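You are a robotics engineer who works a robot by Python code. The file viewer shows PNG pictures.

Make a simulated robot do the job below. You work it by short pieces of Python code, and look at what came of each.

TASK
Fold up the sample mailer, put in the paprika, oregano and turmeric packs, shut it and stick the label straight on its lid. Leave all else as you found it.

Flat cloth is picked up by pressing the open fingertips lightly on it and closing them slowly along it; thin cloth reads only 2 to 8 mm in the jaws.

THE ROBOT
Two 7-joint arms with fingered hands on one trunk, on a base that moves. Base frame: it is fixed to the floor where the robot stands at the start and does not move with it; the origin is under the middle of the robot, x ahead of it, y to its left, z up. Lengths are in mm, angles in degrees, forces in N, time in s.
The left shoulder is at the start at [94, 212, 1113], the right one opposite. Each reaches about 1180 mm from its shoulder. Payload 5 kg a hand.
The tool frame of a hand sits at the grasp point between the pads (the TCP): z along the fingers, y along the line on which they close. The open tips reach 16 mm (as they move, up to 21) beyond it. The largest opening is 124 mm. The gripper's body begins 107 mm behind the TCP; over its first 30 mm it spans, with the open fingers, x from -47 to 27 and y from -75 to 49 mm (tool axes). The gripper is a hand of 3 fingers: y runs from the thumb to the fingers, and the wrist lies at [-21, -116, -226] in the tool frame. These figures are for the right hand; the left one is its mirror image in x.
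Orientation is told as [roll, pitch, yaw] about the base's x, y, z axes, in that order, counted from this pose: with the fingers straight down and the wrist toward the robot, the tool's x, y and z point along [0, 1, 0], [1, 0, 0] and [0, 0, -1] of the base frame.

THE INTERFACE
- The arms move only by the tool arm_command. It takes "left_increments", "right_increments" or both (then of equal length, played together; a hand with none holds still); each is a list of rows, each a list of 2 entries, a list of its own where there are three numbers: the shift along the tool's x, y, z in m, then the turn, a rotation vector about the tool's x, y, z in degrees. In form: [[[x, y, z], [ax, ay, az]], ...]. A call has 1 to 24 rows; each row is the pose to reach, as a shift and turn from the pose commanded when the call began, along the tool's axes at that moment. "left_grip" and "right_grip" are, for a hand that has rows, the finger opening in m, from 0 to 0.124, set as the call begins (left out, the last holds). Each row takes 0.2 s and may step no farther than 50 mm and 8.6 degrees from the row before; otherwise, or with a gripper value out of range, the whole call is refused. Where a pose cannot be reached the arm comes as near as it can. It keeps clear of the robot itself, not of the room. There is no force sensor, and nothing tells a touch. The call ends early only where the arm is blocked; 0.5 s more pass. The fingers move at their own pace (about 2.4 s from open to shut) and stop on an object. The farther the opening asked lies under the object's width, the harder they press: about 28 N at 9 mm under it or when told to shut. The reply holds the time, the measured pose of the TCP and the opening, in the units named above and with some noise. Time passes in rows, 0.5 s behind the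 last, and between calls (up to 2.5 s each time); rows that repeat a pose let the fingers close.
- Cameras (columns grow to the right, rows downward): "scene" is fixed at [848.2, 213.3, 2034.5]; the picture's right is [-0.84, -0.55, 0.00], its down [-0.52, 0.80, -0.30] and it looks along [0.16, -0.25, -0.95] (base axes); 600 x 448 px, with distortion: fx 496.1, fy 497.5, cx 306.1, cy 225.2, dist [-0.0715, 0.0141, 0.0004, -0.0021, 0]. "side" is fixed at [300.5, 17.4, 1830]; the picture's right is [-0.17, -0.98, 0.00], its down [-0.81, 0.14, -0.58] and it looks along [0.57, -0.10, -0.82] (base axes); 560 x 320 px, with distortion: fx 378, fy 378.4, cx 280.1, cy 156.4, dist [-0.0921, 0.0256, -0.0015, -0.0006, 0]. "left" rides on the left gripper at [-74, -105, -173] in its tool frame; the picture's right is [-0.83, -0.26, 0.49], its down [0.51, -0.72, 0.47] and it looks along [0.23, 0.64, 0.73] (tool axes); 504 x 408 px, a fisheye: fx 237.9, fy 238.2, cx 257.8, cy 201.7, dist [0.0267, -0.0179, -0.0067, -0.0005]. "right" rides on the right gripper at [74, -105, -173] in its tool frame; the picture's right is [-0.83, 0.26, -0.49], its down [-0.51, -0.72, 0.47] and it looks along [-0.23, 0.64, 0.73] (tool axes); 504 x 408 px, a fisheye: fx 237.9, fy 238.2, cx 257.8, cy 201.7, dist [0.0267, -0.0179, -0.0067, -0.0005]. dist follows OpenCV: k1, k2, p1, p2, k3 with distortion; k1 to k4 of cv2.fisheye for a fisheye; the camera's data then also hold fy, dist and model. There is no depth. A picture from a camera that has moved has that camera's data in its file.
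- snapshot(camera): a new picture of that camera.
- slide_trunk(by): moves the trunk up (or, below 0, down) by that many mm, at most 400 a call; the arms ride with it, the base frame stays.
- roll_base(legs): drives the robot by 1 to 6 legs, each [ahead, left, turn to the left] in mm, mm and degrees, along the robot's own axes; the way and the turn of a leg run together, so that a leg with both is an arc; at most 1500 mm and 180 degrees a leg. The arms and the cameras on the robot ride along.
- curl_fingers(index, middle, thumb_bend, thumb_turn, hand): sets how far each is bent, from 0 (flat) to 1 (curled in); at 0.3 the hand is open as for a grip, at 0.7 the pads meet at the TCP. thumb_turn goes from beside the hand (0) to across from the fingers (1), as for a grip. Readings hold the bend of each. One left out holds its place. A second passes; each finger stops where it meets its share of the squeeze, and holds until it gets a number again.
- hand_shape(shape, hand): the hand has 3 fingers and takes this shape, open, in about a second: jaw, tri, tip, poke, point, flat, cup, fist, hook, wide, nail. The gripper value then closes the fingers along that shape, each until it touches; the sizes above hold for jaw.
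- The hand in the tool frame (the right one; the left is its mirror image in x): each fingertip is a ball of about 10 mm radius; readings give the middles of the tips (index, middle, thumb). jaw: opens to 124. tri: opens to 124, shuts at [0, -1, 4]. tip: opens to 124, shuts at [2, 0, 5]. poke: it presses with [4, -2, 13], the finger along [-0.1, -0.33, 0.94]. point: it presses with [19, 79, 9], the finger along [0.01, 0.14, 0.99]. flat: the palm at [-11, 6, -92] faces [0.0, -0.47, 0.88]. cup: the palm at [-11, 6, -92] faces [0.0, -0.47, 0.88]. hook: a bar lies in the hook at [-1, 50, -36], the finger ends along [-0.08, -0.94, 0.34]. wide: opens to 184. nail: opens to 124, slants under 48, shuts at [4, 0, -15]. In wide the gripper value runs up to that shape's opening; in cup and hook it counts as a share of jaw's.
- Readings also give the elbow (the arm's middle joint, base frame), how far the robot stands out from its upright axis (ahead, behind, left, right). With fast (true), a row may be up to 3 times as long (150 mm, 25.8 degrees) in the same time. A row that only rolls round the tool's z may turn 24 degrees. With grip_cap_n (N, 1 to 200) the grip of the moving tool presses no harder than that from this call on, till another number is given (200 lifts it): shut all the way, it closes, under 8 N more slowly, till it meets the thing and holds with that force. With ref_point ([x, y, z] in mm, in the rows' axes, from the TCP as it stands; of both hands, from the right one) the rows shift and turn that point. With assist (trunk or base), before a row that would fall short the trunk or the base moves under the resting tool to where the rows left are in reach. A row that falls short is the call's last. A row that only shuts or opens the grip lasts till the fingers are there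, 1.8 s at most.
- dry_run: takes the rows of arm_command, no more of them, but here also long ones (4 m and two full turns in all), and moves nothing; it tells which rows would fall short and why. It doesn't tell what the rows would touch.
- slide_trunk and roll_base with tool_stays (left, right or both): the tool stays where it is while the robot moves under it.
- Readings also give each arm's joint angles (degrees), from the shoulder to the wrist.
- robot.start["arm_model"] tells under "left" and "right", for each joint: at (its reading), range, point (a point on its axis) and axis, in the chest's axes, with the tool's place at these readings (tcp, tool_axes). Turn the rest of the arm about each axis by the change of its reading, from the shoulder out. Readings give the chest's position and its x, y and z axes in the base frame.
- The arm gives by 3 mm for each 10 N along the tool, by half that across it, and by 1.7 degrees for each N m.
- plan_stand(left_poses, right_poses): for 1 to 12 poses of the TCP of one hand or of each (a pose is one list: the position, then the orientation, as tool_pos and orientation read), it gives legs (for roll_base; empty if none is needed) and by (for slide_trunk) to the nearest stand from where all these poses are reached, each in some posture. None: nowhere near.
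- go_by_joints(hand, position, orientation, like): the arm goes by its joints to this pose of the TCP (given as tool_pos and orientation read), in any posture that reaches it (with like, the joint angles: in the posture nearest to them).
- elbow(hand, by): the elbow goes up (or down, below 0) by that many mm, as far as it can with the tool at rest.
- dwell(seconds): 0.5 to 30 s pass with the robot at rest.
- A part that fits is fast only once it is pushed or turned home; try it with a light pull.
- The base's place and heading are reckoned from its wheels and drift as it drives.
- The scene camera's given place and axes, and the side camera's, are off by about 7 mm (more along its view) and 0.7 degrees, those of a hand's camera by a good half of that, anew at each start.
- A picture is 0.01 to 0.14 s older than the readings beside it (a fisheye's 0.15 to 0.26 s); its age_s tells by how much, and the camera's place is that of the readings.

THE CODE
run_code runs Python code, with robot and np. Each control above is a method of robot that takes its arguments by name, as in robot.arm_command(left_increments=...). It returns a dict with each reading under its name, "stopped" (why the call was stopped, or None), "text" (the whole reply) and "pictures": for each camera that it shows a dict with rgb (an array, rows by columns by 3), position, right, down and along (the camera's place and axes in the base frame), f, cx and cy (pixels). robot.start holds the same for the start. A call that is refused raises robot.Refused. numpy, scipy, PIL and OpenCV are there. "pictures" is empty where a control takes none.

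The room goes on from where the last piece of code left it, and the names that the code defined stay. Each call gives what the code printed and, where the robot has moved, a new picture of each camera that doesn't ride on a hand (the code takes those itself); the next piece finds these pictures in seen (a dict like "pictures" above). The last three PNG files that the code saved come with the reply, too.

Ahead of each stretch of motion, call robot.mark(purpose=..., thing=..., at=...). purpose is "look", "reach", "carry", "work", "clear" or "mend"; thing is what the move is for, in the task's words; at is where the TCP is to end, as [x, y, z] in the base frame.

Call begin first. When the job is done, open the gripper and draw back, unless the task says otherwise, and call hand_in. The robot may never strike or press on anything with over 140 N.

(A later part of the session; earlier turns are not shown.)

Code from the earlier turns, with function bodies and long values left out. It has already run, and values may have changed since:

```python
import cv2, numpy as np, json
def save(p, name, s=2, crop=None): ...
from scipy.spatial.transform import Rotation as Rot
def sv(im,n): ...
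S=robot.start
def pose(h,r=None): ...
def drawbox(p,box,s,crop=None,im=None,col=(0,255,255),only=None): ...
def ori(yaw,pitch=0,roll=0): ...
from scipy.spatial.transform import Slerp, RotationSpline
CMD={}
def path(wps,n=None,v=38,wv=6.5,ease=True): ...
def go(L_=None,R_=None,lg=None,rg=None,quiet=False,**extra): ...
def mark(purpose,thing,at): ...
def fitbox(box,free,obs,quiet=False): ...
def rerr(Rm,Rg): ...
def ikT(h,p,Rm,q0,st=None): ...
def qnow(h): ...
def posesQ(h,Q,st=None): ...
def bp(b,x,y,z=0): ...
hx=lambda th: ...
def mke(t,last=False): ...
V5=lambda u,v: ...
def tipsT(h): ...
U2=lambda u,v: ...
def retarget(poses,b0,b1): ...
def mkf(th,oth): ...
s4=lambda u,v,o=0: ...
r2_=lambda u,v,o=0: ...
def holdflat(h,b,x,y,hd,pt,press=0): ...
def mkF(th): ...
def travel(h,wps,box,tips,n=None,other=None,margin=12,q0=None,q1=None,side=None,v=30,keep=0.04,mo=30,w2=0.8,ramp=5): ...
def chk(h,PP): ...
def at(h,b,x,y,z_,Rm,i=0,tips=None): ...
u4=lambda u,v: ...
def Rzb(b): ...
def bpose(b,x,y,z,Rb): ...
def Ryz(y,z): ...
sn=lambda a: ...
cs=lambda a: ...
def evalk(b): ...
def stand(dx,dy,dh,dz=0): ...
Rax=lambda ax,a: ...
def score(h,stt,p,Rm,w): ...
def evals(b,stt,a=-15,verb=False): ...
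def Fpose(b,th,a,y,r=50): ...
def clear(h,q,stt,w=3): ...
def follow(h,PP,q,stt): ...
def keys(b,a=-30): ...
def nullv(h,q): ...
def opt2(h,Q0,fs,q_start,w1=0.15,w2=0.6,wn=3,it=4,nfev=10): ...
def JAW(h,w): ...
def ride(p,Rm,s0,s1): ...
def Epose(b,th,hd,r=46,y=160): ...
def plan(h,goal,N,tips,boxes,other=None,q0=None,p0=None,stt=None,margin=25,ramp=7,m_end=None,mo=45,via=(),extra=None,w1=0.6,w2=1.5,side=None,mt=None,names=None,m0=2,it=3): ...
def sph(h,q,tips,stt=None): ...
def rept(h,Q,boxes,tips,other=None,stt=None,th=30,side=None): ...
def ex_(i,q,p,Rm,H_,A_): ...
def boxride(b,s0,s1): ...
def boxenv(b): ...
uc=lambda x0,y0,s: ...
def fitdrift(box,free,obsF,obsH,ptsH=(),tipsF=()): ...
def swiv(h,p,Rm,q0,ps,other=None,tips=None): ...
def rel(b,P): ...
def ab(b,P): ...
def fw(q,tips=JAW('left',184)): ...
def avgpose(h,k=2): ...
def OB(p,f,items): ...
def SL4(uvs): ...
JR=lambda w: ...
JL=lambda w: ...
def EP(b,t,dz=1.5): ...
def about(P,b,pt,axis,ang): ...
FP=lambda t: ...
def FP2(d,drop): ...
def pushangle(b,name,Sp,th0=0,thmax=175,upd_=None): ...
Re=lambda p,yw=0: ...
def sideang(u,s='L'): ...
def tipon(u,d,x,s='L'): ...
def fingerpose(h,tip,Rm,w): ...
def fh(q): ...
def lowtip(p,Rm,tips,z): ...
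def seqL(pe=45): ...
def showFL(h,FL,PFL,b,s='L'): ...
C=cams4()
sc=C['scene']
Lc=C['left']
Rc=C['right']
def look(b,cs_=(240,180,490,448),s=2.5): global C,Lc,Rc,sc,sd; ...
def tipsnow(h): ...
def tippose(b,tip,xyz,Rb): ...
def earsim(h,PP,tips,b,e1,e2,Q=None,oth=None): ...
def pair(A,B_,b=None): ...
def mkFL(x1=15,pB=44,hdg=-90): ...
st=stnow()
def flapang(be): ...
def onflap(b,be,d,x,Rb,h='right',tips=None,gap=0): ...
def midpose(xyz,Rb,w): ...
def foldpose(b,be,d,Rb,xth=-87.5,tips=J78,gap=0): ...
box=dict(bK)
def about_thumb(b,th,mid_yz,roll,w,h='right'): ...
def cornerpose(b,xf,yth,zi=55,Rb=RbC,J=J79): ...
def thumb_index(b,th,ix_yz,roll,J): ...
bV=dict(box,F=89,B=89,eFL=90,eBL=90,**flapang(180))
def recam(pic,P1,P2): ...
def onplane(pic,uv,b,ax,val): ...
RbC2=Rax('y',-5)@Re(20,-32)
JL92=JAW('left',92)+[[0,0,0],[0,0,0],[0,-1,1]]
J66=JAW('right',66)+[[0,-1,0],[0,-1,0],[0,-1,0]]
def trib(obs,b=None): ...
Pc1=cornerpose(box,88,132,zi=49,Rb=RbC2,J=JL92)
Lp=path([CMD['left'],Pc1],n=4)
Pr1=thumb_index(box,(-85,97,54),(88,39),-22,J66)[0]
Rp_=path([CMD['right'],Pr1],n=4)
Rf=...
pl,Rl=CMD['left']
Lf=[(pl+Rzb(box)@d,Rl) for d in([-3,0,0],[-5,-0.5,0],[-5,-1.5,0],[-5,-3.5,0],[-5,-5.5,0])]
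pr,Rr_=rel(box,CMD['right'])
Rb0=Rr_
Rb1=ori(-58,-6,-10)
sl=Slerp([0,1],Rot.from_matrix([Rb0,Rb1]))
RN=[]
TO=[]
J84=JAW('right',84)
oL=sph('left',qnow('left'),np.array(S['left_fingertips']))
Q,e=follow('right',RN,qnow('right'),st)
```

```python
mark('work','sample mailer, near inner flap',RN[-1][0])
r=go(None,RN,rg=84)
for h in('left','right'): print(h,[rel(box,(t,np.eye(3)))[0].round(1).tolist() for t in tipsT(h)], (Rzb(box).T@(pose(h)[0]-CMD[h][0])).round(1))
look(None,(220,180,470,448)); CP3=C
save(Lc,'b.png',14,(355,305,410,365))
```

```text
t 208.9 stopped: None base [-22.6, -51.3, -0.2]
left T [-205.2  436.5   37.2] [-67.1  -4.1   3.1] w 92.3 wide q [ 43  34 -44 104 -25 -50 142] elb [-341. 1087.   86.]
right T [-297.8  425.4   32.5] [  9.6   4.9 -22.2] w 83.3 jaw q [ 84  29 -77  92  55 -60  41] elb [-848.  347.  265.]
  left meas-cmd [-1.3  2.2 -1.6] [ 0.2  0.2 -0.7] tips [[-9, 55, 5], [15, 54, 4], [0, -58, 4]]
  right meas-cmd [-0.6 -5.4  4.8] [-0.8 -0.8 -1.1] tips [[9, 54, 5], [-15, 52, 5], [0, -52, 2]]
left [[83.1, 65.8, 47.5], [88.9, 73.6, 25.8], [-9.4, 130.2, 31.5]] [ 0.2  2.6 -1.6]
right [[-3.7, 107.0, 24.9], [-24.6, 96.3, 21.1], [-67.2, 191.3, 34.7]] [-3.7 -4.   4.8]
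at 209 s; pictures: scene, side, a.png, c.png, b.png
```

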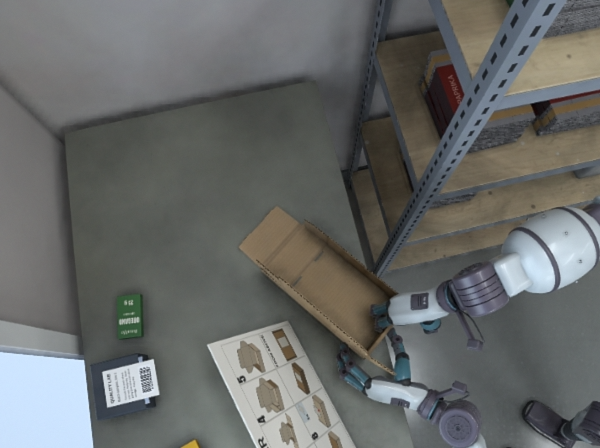

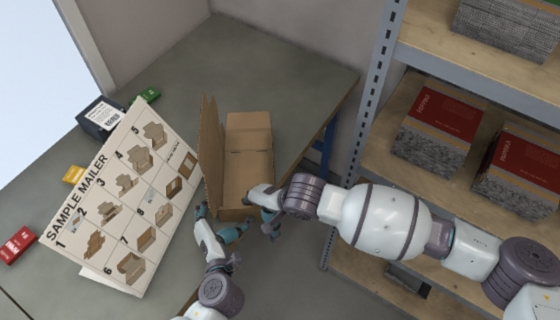

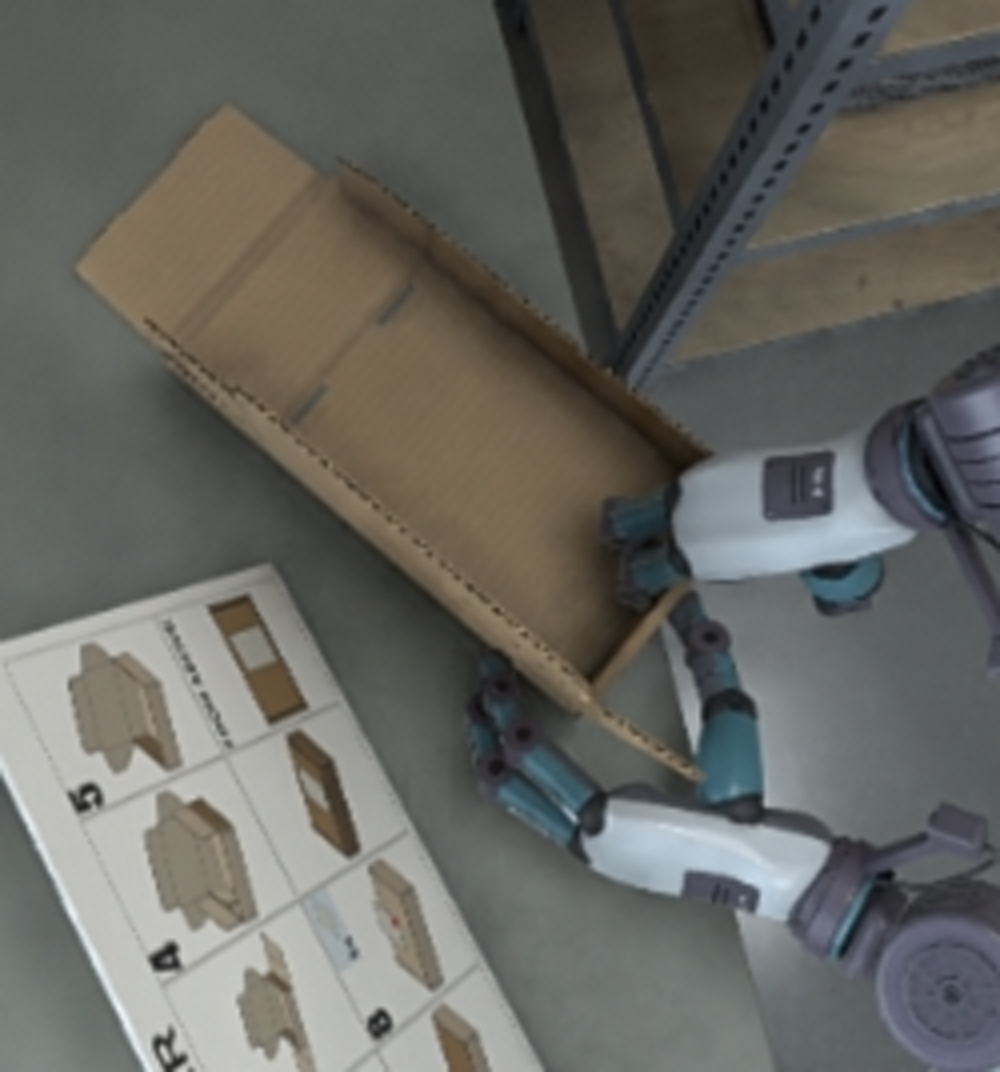

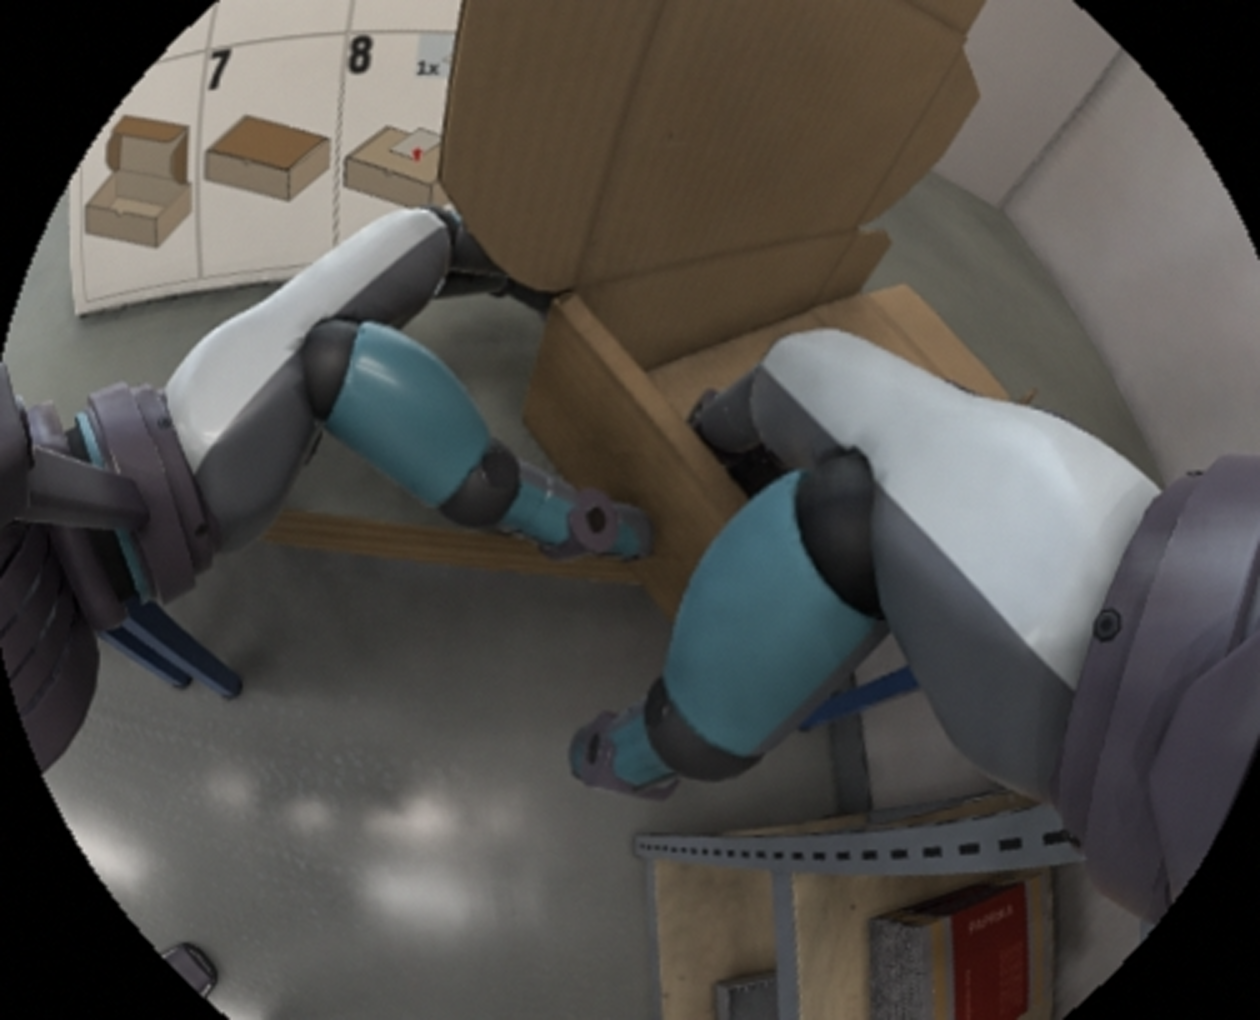

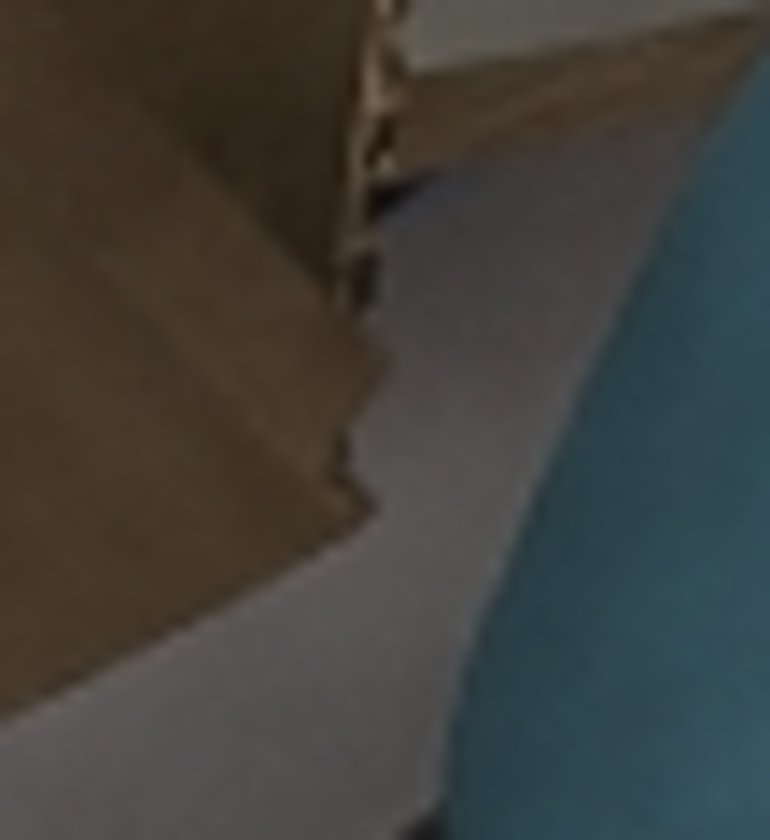

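```python
fs=uc(220,180,4); fr=uc(0,0,2.5); fb=uc(355,305,14)
obs=OB(sc,fs,[('eFR',(-135,-190),(337,160)),('IR',(-71,-280),(228,104)),('IR',(71,-280),(78,268)),('base',(-40.5,-115.3),(397,305)),('base',(40.5,-115.3),(312,403)),('dR',(272,-178),(146,320)),('dL',(272,178),(700,778))])+\
 OB(Rc,fr,[('eBR',(135,-190),(888,237)),('IR',(71,-280),(908,285)),('SL',(77,197),(557,293)),('SL',(77,120),(525,418)),('lid',(302,-110),(965,42))])+OB(Lc,fb,[('SL',(-77,197),(378,515))])
bK=fitbox(dict(bV,**flapang(180)),['x','y','yaw','SL','F','B'],obs)
sv(drawbox(Lc,bK,5,(230,160,430,390)),'a.png'); save(Rc,'b.png',12,(200,100,290,200)); save(Lc,'c.png',5,(230,160,430,390))
```

```text
{'c': (-183.9, 326.2), 'yaw': 34.2, 'B': 86.0, 'lid': 1.0, 'F': 94.5, 'dL': 8.5, 'eBL': 90.0, 'eFL': 90.0, 'z': 1.5, 'SL': 89.5, 'TL': 90.0, 'IL': 90.0} res [[0.2, 0.1], [0.9, -0.8], [-0.3, -0.6], [0.2, -0.5], [-0.5, -0.2], [-0.1, -0.8], [1.4, -0.4], [0.8, 1.1], [-1.4, -0.1], [-1.1, 2.0], [-0.4, -1.0], [-0.8, -1.8], [0.7, -2.4]]
at 209 s; pictures: a.png, b.png, c.png
```

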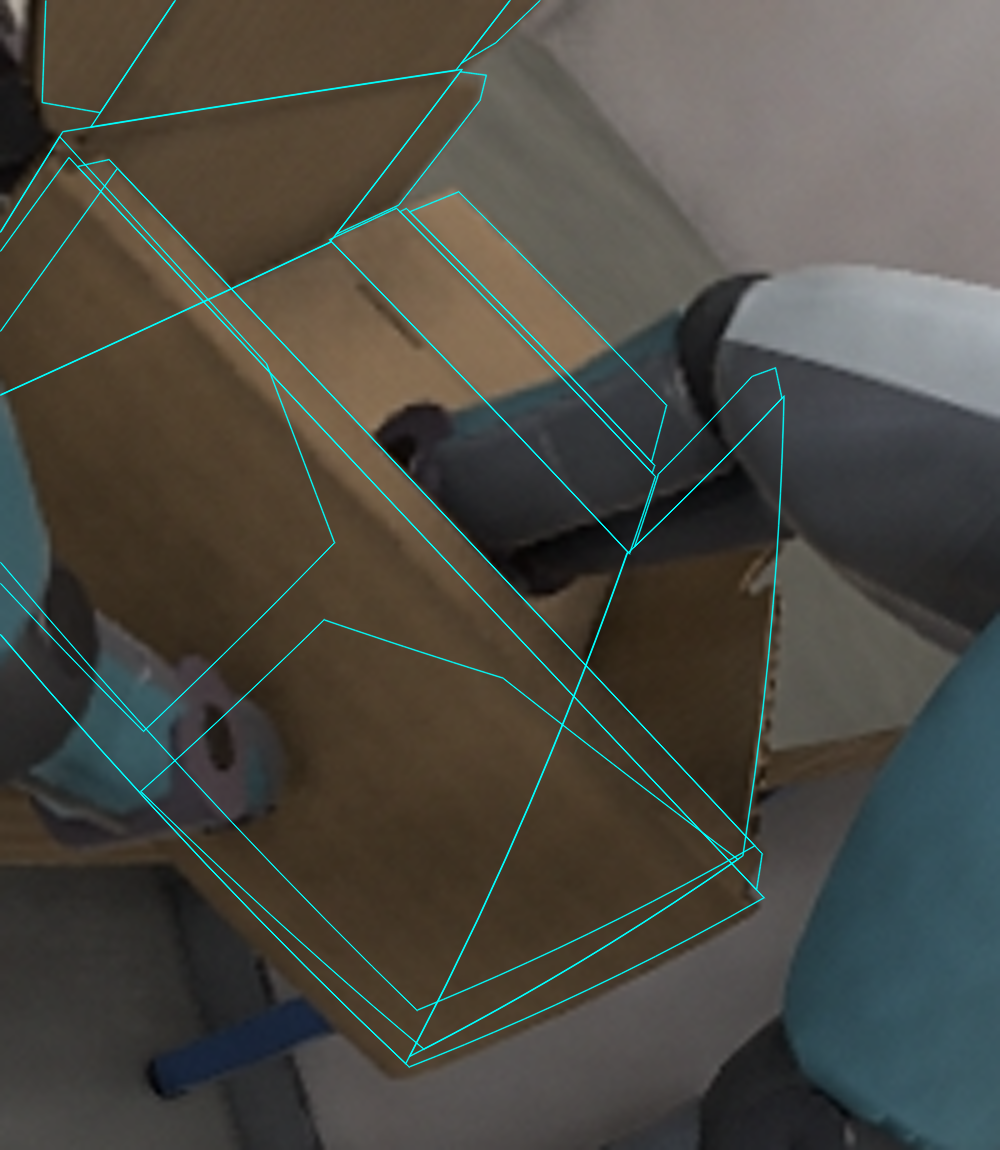

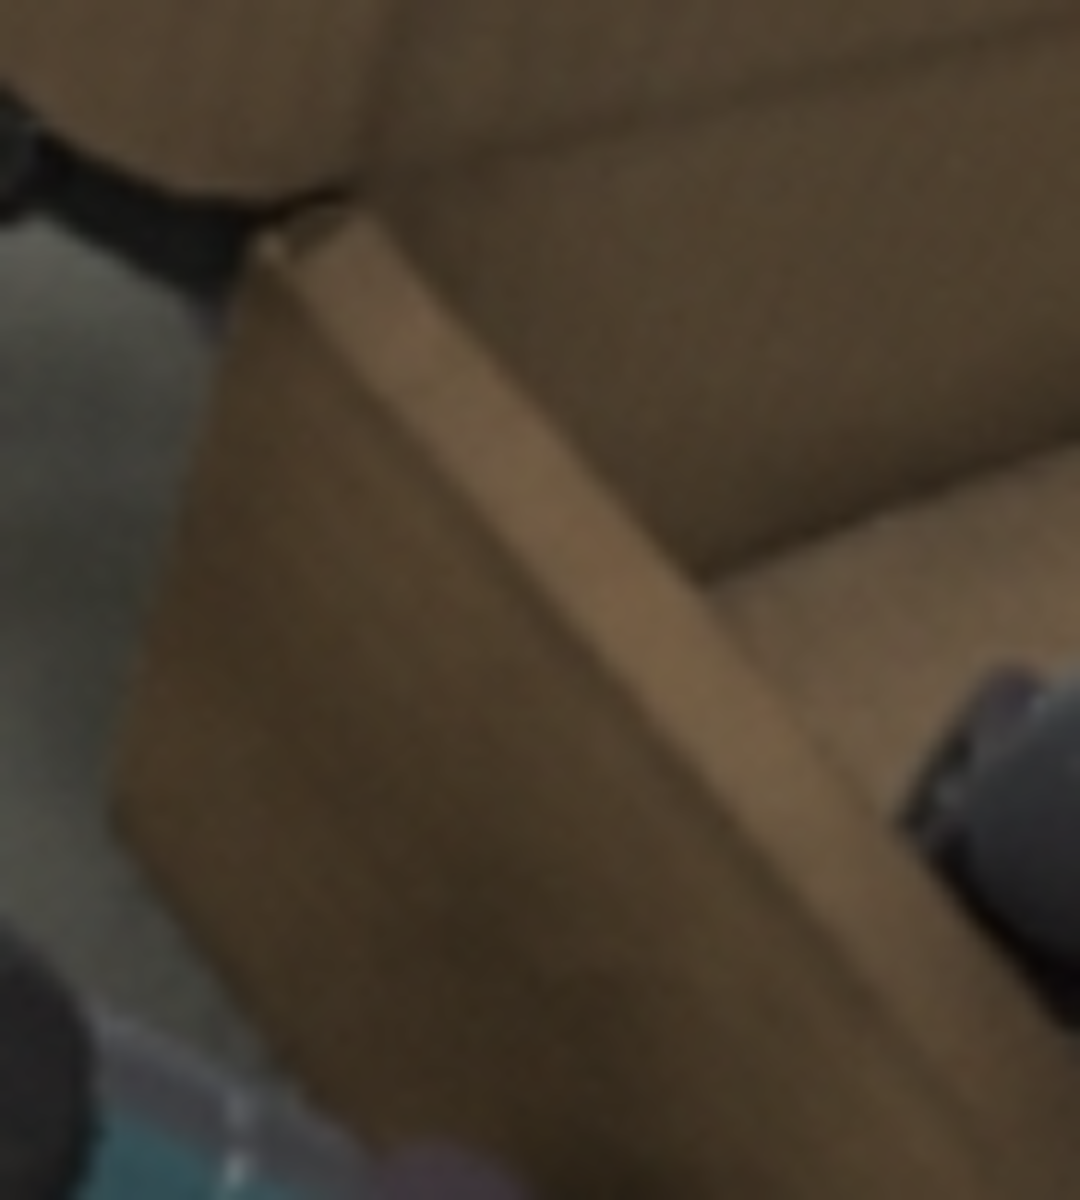

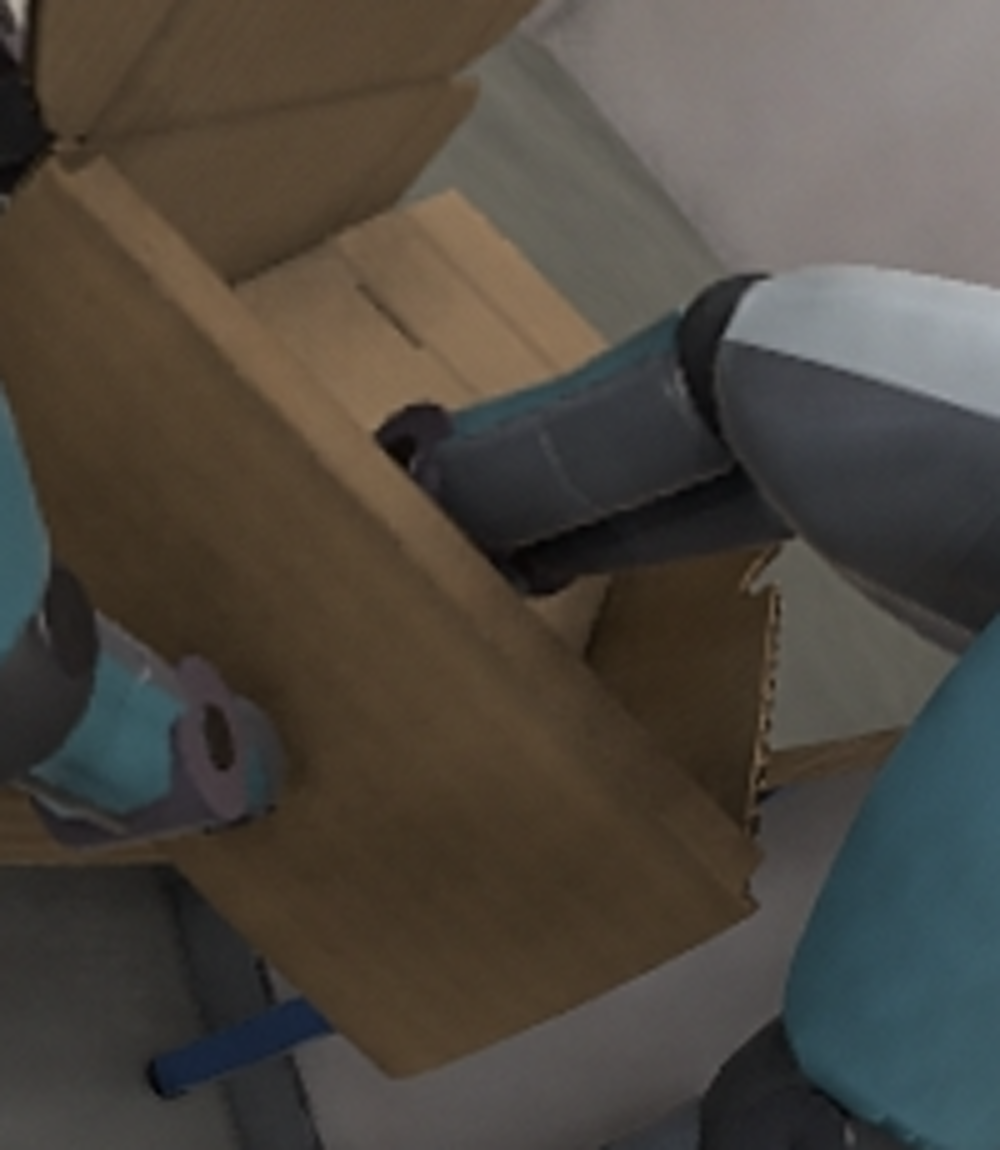

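```python
pl,Rl=CMD['left']; Pq=(pl-Rl[:,1]*3.5,Rl)
mark('work','sample mailer, back wall',Pq[0])
r=go([Pq,Pq],lg=86,grip_cap_n=30)
for h in('left','right'): print(h,[rel(bK,(t,np.eye(3)))[0].round(1).tolist() for t in tipsT(h)], (Rzb(box).T@(pose(h)[0]-CMD[h][0])).round(1))
look(bK,(220,180,470,448)); CP4=C
save(Lc,'b.png',14,(355,305,410,365)); save(Rc,'c.png',12,(200,100,290,200))
```

```text
t 209.5 stopped: None base [-22.6, -51.3, -0.2]
left T [-207.9  435.8   38. ] [-67.3  -4.1   3. ] w 93.3 wide q [ 43  34 -44 104 -25 -50 141] elb [-340. 1090.   83.]
right T [-298.2  425.5   31.4] [  9.6   5.  -22.2] w 81.8 jaw q [ 84  29 -77  92  55 -60  41] elb [-848.  347.  265.]
  left meas-cmd [-0.5  1.7 -0.5] [ 0.   0.1 -0.8] tips [[-9, 54, 4], [15, 53, 6], [2, -60, 3]]
  right meas-cmd [-1.  -5.4  3.7] [-0.8 -0.7 -1.1] tips [[8, 50, 5], [-15, 52, 5], [0, -52, 2]]
left [[83.9, 70.2, 48.6], [87.9, 76.5, 26.1], [-10.3, 133.1, 30.8]] [ 0.6  1.7 -0.5]
right [[-3.8, 110.0, 23.4], [-21.4, 95.9, 19.9], [-66.8, 189.6, 33.7]] [-4.  -3.8  3.7]
at 210 s; pictures: scene, side, a.png, b.png, c.png
```

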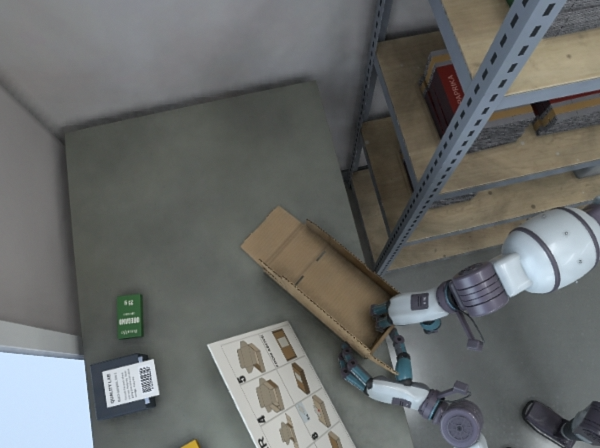

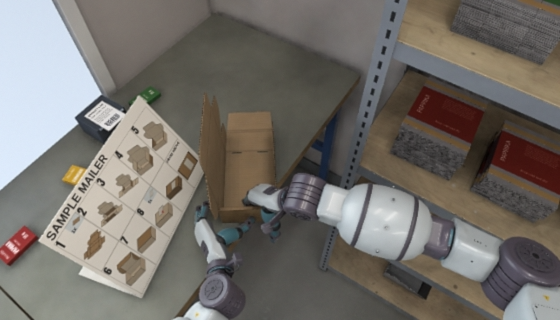

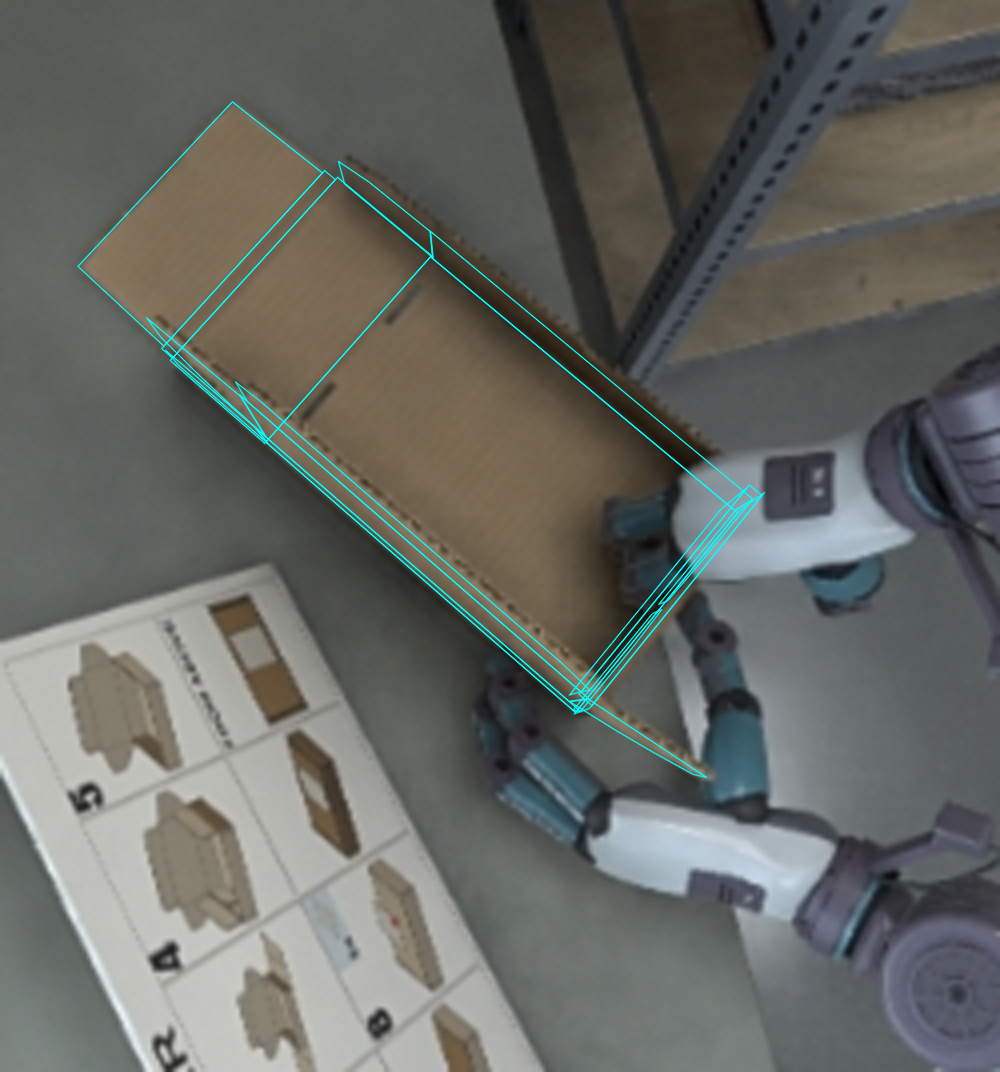

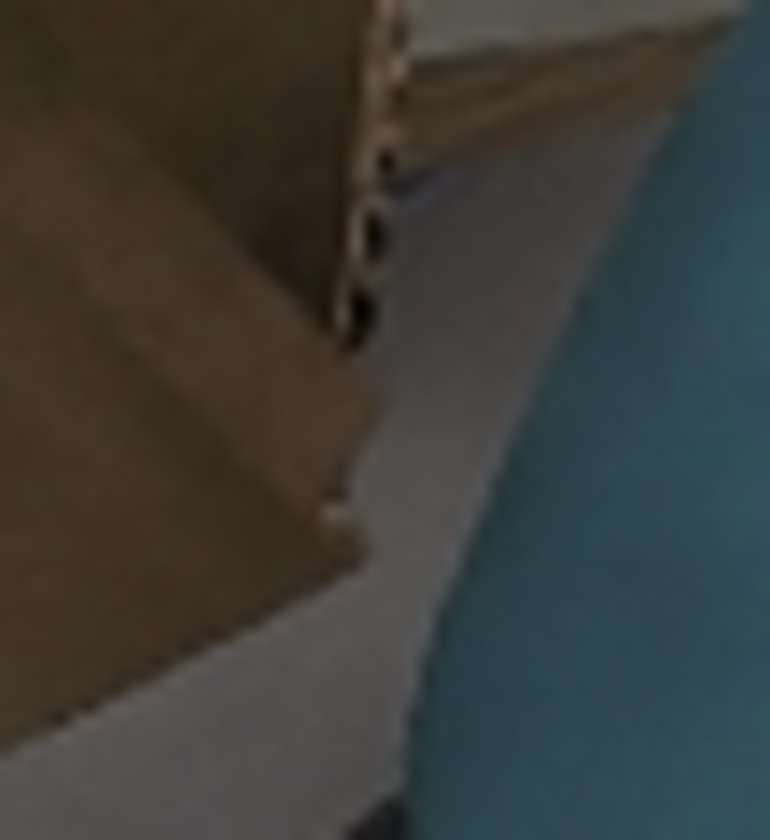

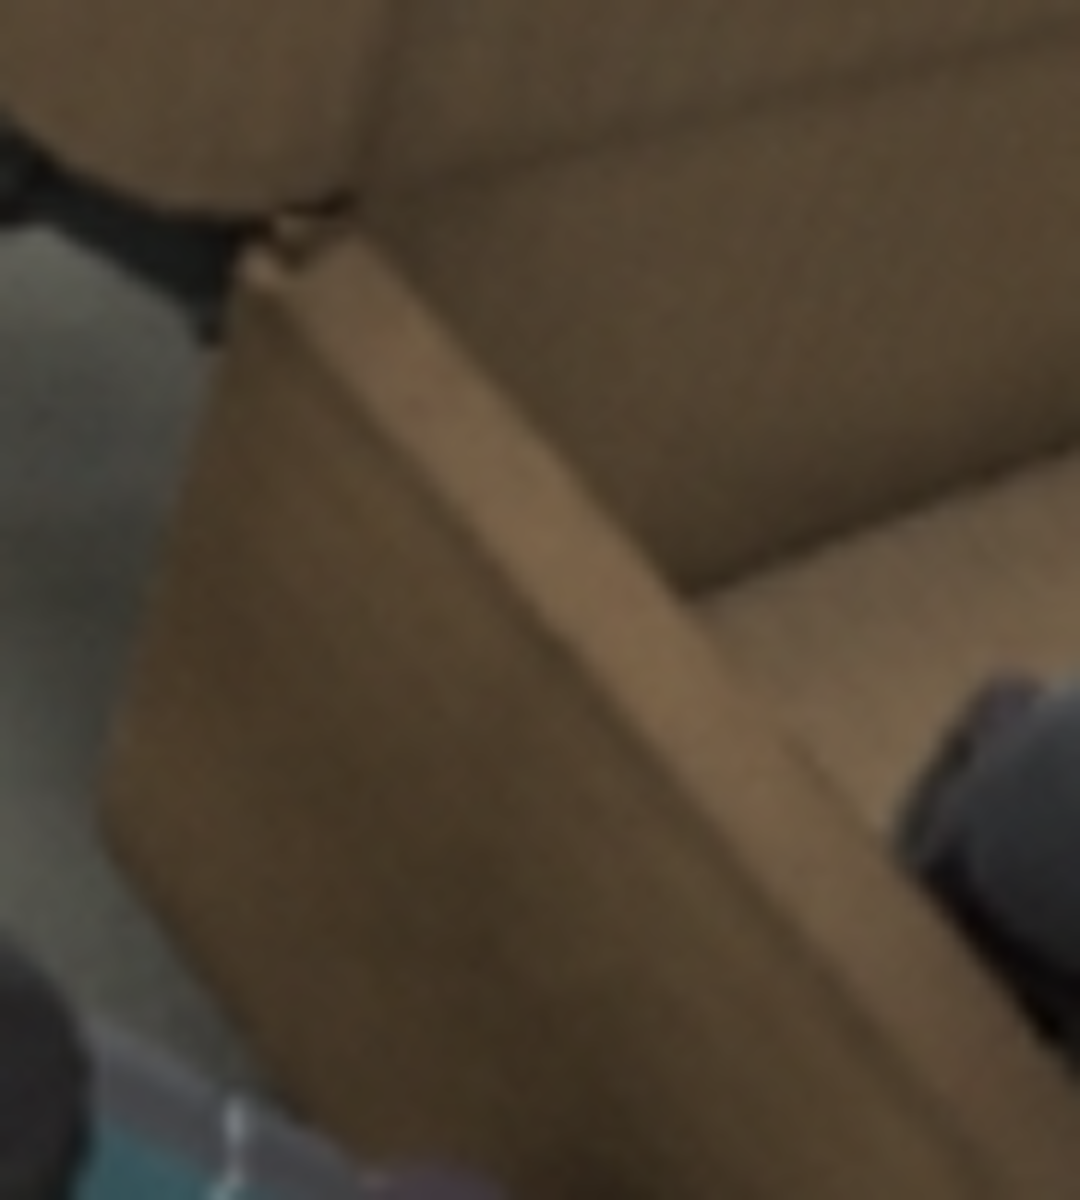

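```python
box=dict(bK,F=90,B=88); box['c']=tuple(np.array(box['c'])+(Rzb(box)@[-2.5,2.5,0])[:2]); box.update(TL=68,IL=112,SL=90)
for h in('left','right'): print(h,[rel(box,(t,np.eye(3)))[0].round(1).tolist() for t in tipsT(h)])
pr,Rr_=rel(box,CMD['right']); print(pr+Rr_@J84[0])
Rb2=ori(-88,0,-16); sl=Slerp([0,1],Rot.from_matrix([Rr_,Rb2]))
RG=[];TO=[]
for i in range(9):
    w=max(7,84+2-10.4*(i+1)); f=[.12,.3,.5,.7,.87,1,1,1,1][i]; J=JAW('right',w)
    RG.append(tippose(box,J[0],(2+3*f,[109,106.5,105.5,105,104.5,104,104,104,104][i],[23,27,29,30,31,32,32,32,32][i]),sl(f).as_matrix())); TO.append(J)
pl,Rl=CMD['left']; LG=[(pl+Rzb(box)@d,Rl) for d in([1,3,0],[3,5,0],[8,9,0],[24,26,4],[42,50,10],[50,70,16],[52,80,20])]; LG+=[LG[-1]]*2
QL,e=follow('left',LG,qnow('left'),st); oLs=[sph('left',q,JAW('left',100)) for q in QL]; print(e,chk('left',LG)); rept('left',QL[2:7],box,JAW('left',100),th=15)
Q,e=follow('right',RG,qnow('right'),st); print(e,chk('right',RG)); rept('right',Q,box,TO,th=8)
for i in range(9):
    s_=sph('right',Q[i],TO[i]); print(i,[rel(box,(RG[i][0]+RG[i][1]@x,RG[i][1]))[0].round().tolist() for x in TO[i]],pair(s_[np.r_[0:8,20:len(s_)]],oLs[i]))
```

```text
left [[86.4, 67.7, 48.6], [90.4, 74.0, 26.1], [-7.8, 130.6, 30.8]]
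right [[-1.3, 107.5, 23.4], [-18.9, 93.4, 19.9], [-64.3, 187.1, 33.7]]
[  4.41997308 111.48416144  19.        ]
0.17444932079268646 (31, np.float64(0.0))
0 [52, 109, 39] [42, 34, -44, 104, -26, -51, 142] table:16 | B:10#13 eFL:8#26 eBL:9#26 SL:6#26 IL:14#26
1 [68, 126, 43] [41, 37, -43, 107, -25, -51, 142] table:20 | 
2 [86, 150, 49] [38, 40, -42, 110, -24, -51, 143] table:26 | 
3 [94, 170, 55] [36, 43, -41, 113, -24, -51, 144] table:32 | 
4 [96, 180, 59] [35, 44, -41, 115, -24, -52, 144] table:36 | 
0.21563253514478964 (8, np.float64(6.8))
0 [-30, 144, 31] [84, 28, -76, 92, 53, -60, 44] table:10 | base:6#19 eFL:0#13 eBL:-1#13 SL:0#13 TL:6#9 IL:-8#13
1 [-23, 140, 33] [83, 28, -76, 93, 48, -61, 53] table:14 | eFL:3#13 eBL:1#13 SL:3#13 IL:-6#13
2 [-17, 137, 34] [82, 27, -75, 94, 43, -63, 61] table:15 | eFL:4#13 eBL:2#13 SL:4#13 IL:-5#13
3 [-12, 134, 34] [81, 26, -74, 95, 37, -65, 69] table:16 | eFL:4#13 eBL:2#13 SL:4#13 IL:-4#13
4 [-8, 130, 34] [80, 25, -74, 95, 33, -68, 76] table:17 | eFL:5#13 eBL:3#13 SL:5#13 IL:-4#13
5 [-5, 125, 35] [79, 25, -73, 95, 30, -70, 80] table:18 | eFL:4#19 eBL:3#13 SL:5#13 IL:-3#13
6 [-5, 120, 35] [79, 24, -73, 94, 30, -69, 80] table:18 | eFL:4#19 eBL:3#13 SL:5#13 IL:-3#13
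7 [-5, 117, 35] [79, 24, -73, 94, 31, -69, 80] table:18 | eFL:3#26 eBL:3#13 SL:1#26 IL:-3#13
8 [-5, 117, 35] [79, 24, -73, 94, 31, -69, 80] table:18 | eFL:3#26 eBL:3#13 SL:1#26 IL:-3#13
0 [[2.0, 109.0, 23.0], [-18.0, 96.0, 18.0], [-54.0, 186.0, 32.0]] (44, 13, [-57, 186, 50], 24, [5, 158, 46])
1 [[3.0, 107.0, 27.0], [-19.0, 96.0, 22.0], [-41.0, 180.0, 33.0]] (30, 14, [-41, 180, 33], 25, [1, 148, 40])
2 [[3.0, 106.0, 29.0], [-19.0, 98.0, 24.0], [-28.0, 174.0, 32.0]] (19, 14, [-28, 174, 32], 25, [6, 152, 40])
3 [[4.0, 105.0, 30.0], [-19.0, 100.0, 24.0], [-18.0, 167.0, 32.0]] (15, 14, [-18, 166, 32], 26, [15, 154, 37])
4 [[5.0, 105.0, 31.0], [-19.0, 102.0, 25.0], [-10.0, 158.0, 31.0]] (27, 13, [-15, 164, 48], 26, [33, 178, 43])
5 [[5.0, 104.0, 32.0], [-18.0, 103.0, 25.0], [-5.0, 148.0, 32.0]] (43, 13, [-10, 155, 48], 26, [41, 198, 49])
6 [[5.0, 104.0, 32.0], [-18.0, 103.0, 25.0], [-5.0, 138.0, 32.0]] (57, 11, [-17, 158, 74], 26, [43, 208, 53])
7 [[5.0, 104.0, 32.0], [-18.0, 103.0, 25.0], [-4.0, 132.0, 32.0]] (60, 11, [-16, 153, 74], 26, [43, 208, 53])
8 [[5.0, 104.0, 32.0], [-18.0, 103.0, 25.0], [-4.0, 132.0, 32.0]] (60, 11, [-16, 153, 74], 26, [43, 208, 53])
at 210 s; pictures: none, as the robot has not moved
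```

```python
mark('reach','sample mailer, near side wall',RG[-1][0])
r=go(LG,RG,lg=100,rg=0,grip_cap_n=200)
print(((tipsnow('right')[0]-CMD['right'][0])@CMD['right'][1]).round(1).tolist())
look(box,(220,180,470,448))
```

```text
t 211.8 stopped: None base [-22.6, -51.3, -0.2]
left T [-207.6  527.8   58.1] [-67.3  -4.3   4. ] w 98.9 wide q [ 36  44 -41 115 -25 -52 145] elb [-328. 1179.  110.]
right T [-258.   422.6   38.3] [ 16.3  -0.2 -53.9] w 62.5 jaw q [ 79  25 -72  95  30 -70  80] elb [-826.  374.  224.]
  left meas-cmd [ 1.8 -1.6 -0.4] [ 0.  -0.1  0.2] tips [[-10, 59, 4], [15, 59, 5], [0, -61, 2]]
  right meas-cmd [-0.9  1.5  3.7] [ 0.  -0.4 -0.1] tips [[10, 50, 5], [-15, 43, 5], [0, -33, 4]]
[[7.7, 49.5, 3.9], [-16.3, 41.7, 4.3], [-1.8, -33.0, 3.2]]
at 215 s; pictures: scene, side, a.png, b.png, c.png
```

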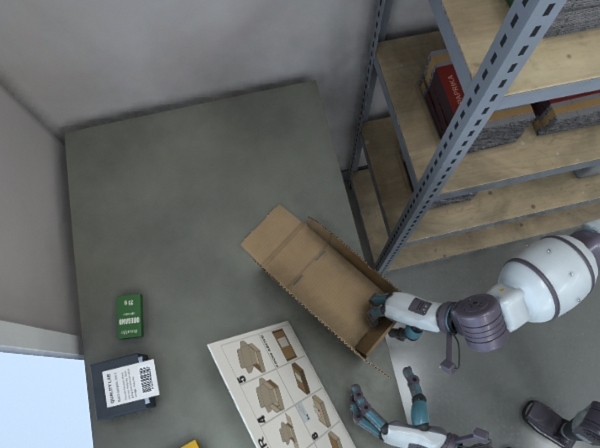

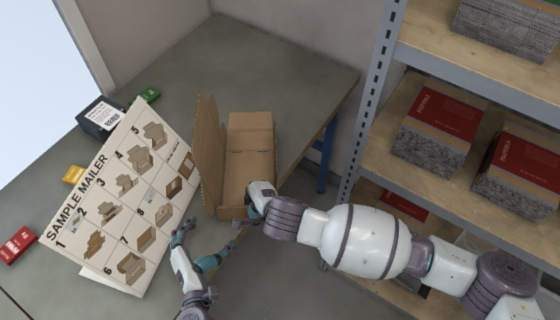

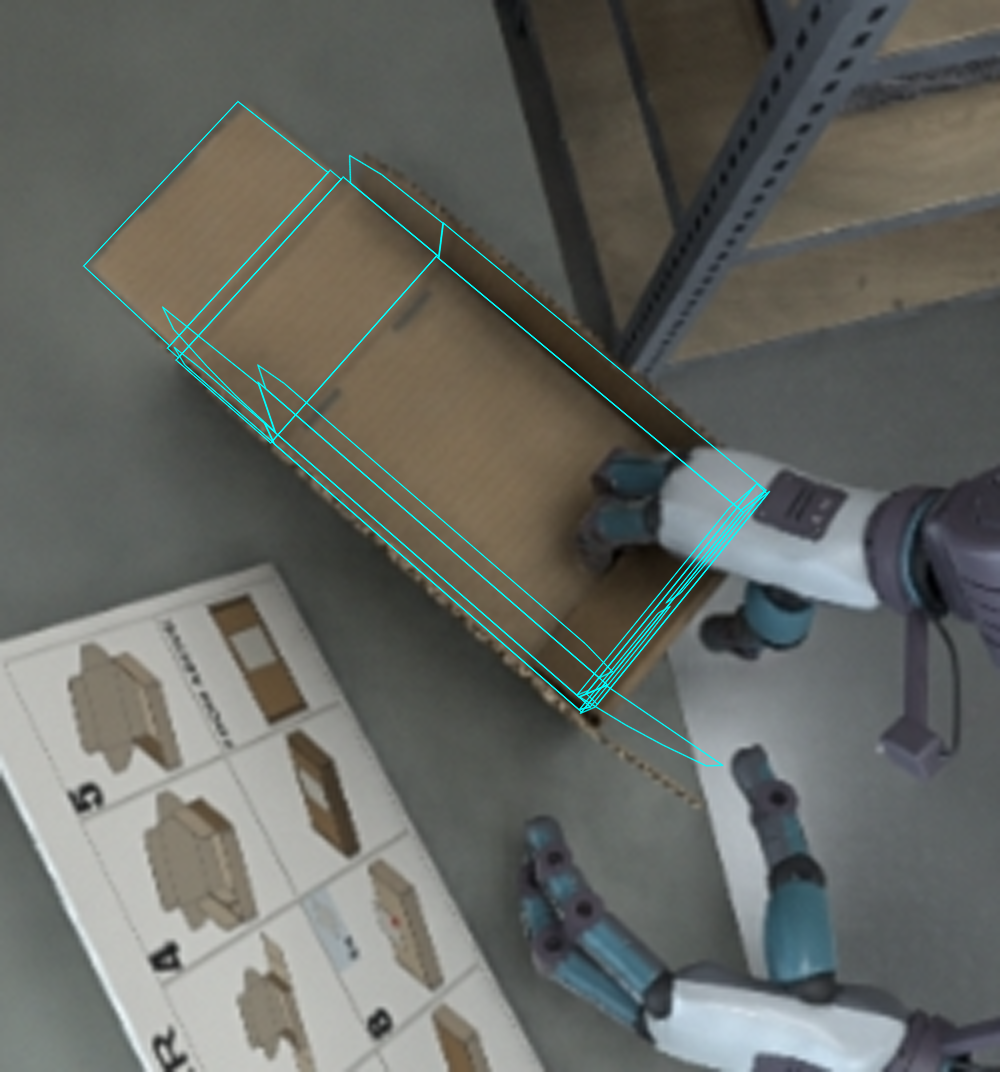

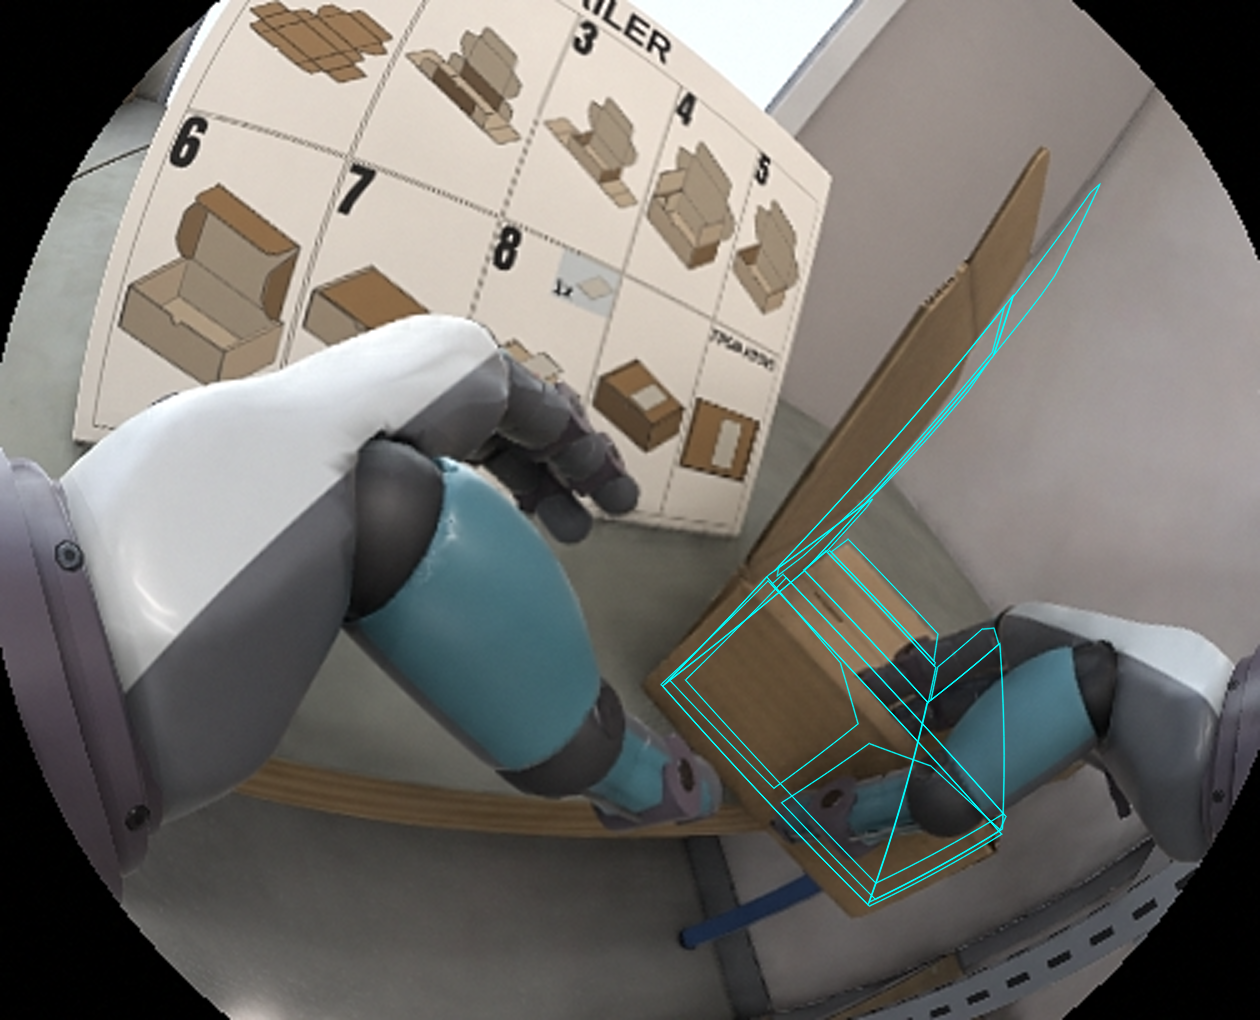

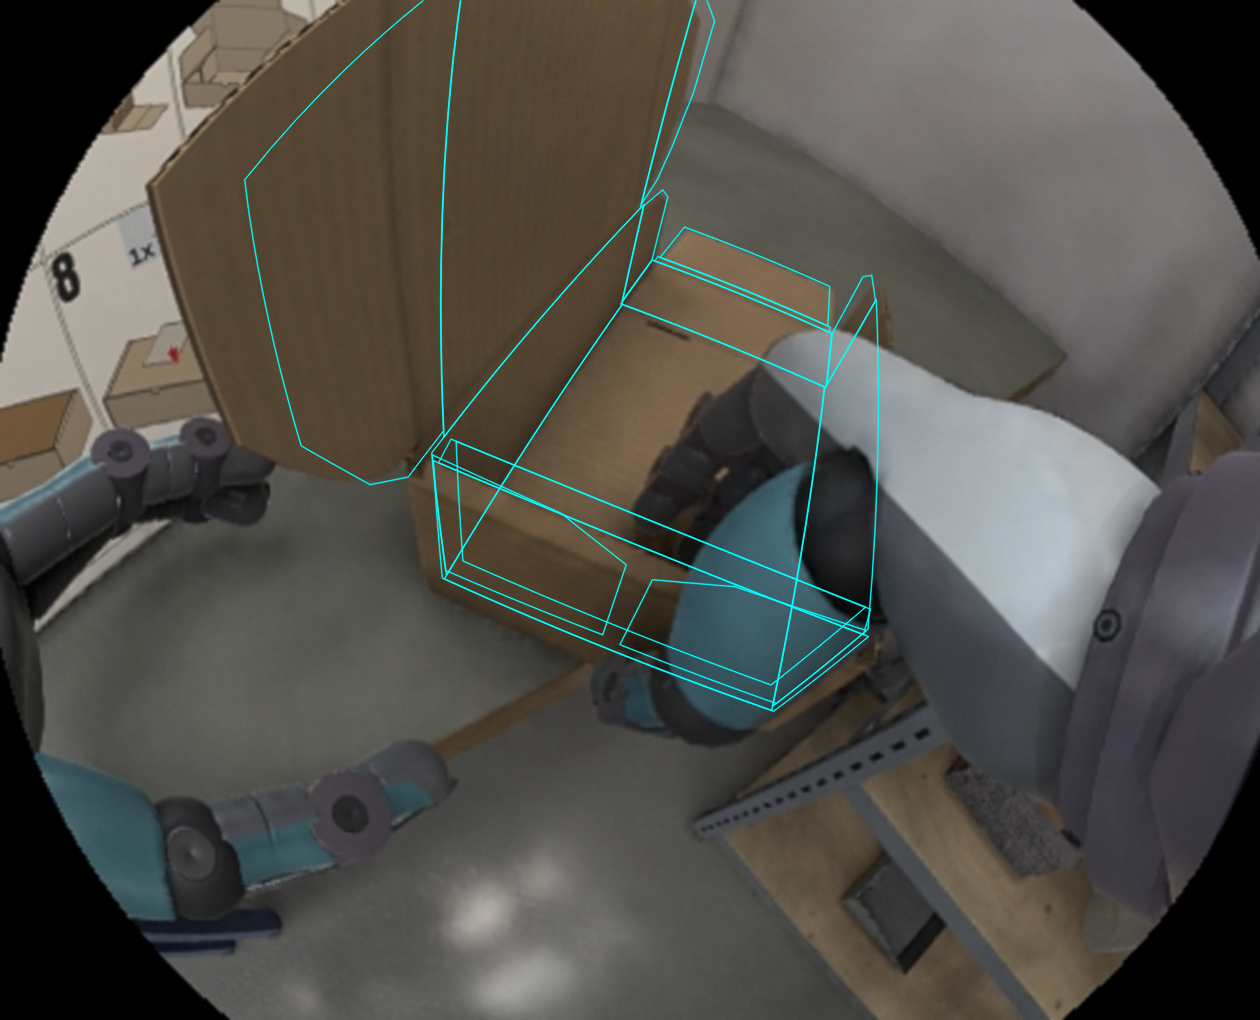

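```python
save(sc,'a.png',9,(335,280,435,390)); save(Lc,'b.png',6,(245,215,425,385)); save(Rc,'c.png',6,(150,150,370,310))
print([rel(box,(t,np.eye(3)))[0].round(1).tolist() for t in tipsT('right')]); print(S['right_bend'])
```

```text
[[7.9, 69.8, 36.1], [-16.3, 75.8, 29.4], [-4.4, 152.3, 34.5]]
[0.44, 0.49, 0.52, 1.0]
at 215 s; pictures: a.png, b.png, c.png
```

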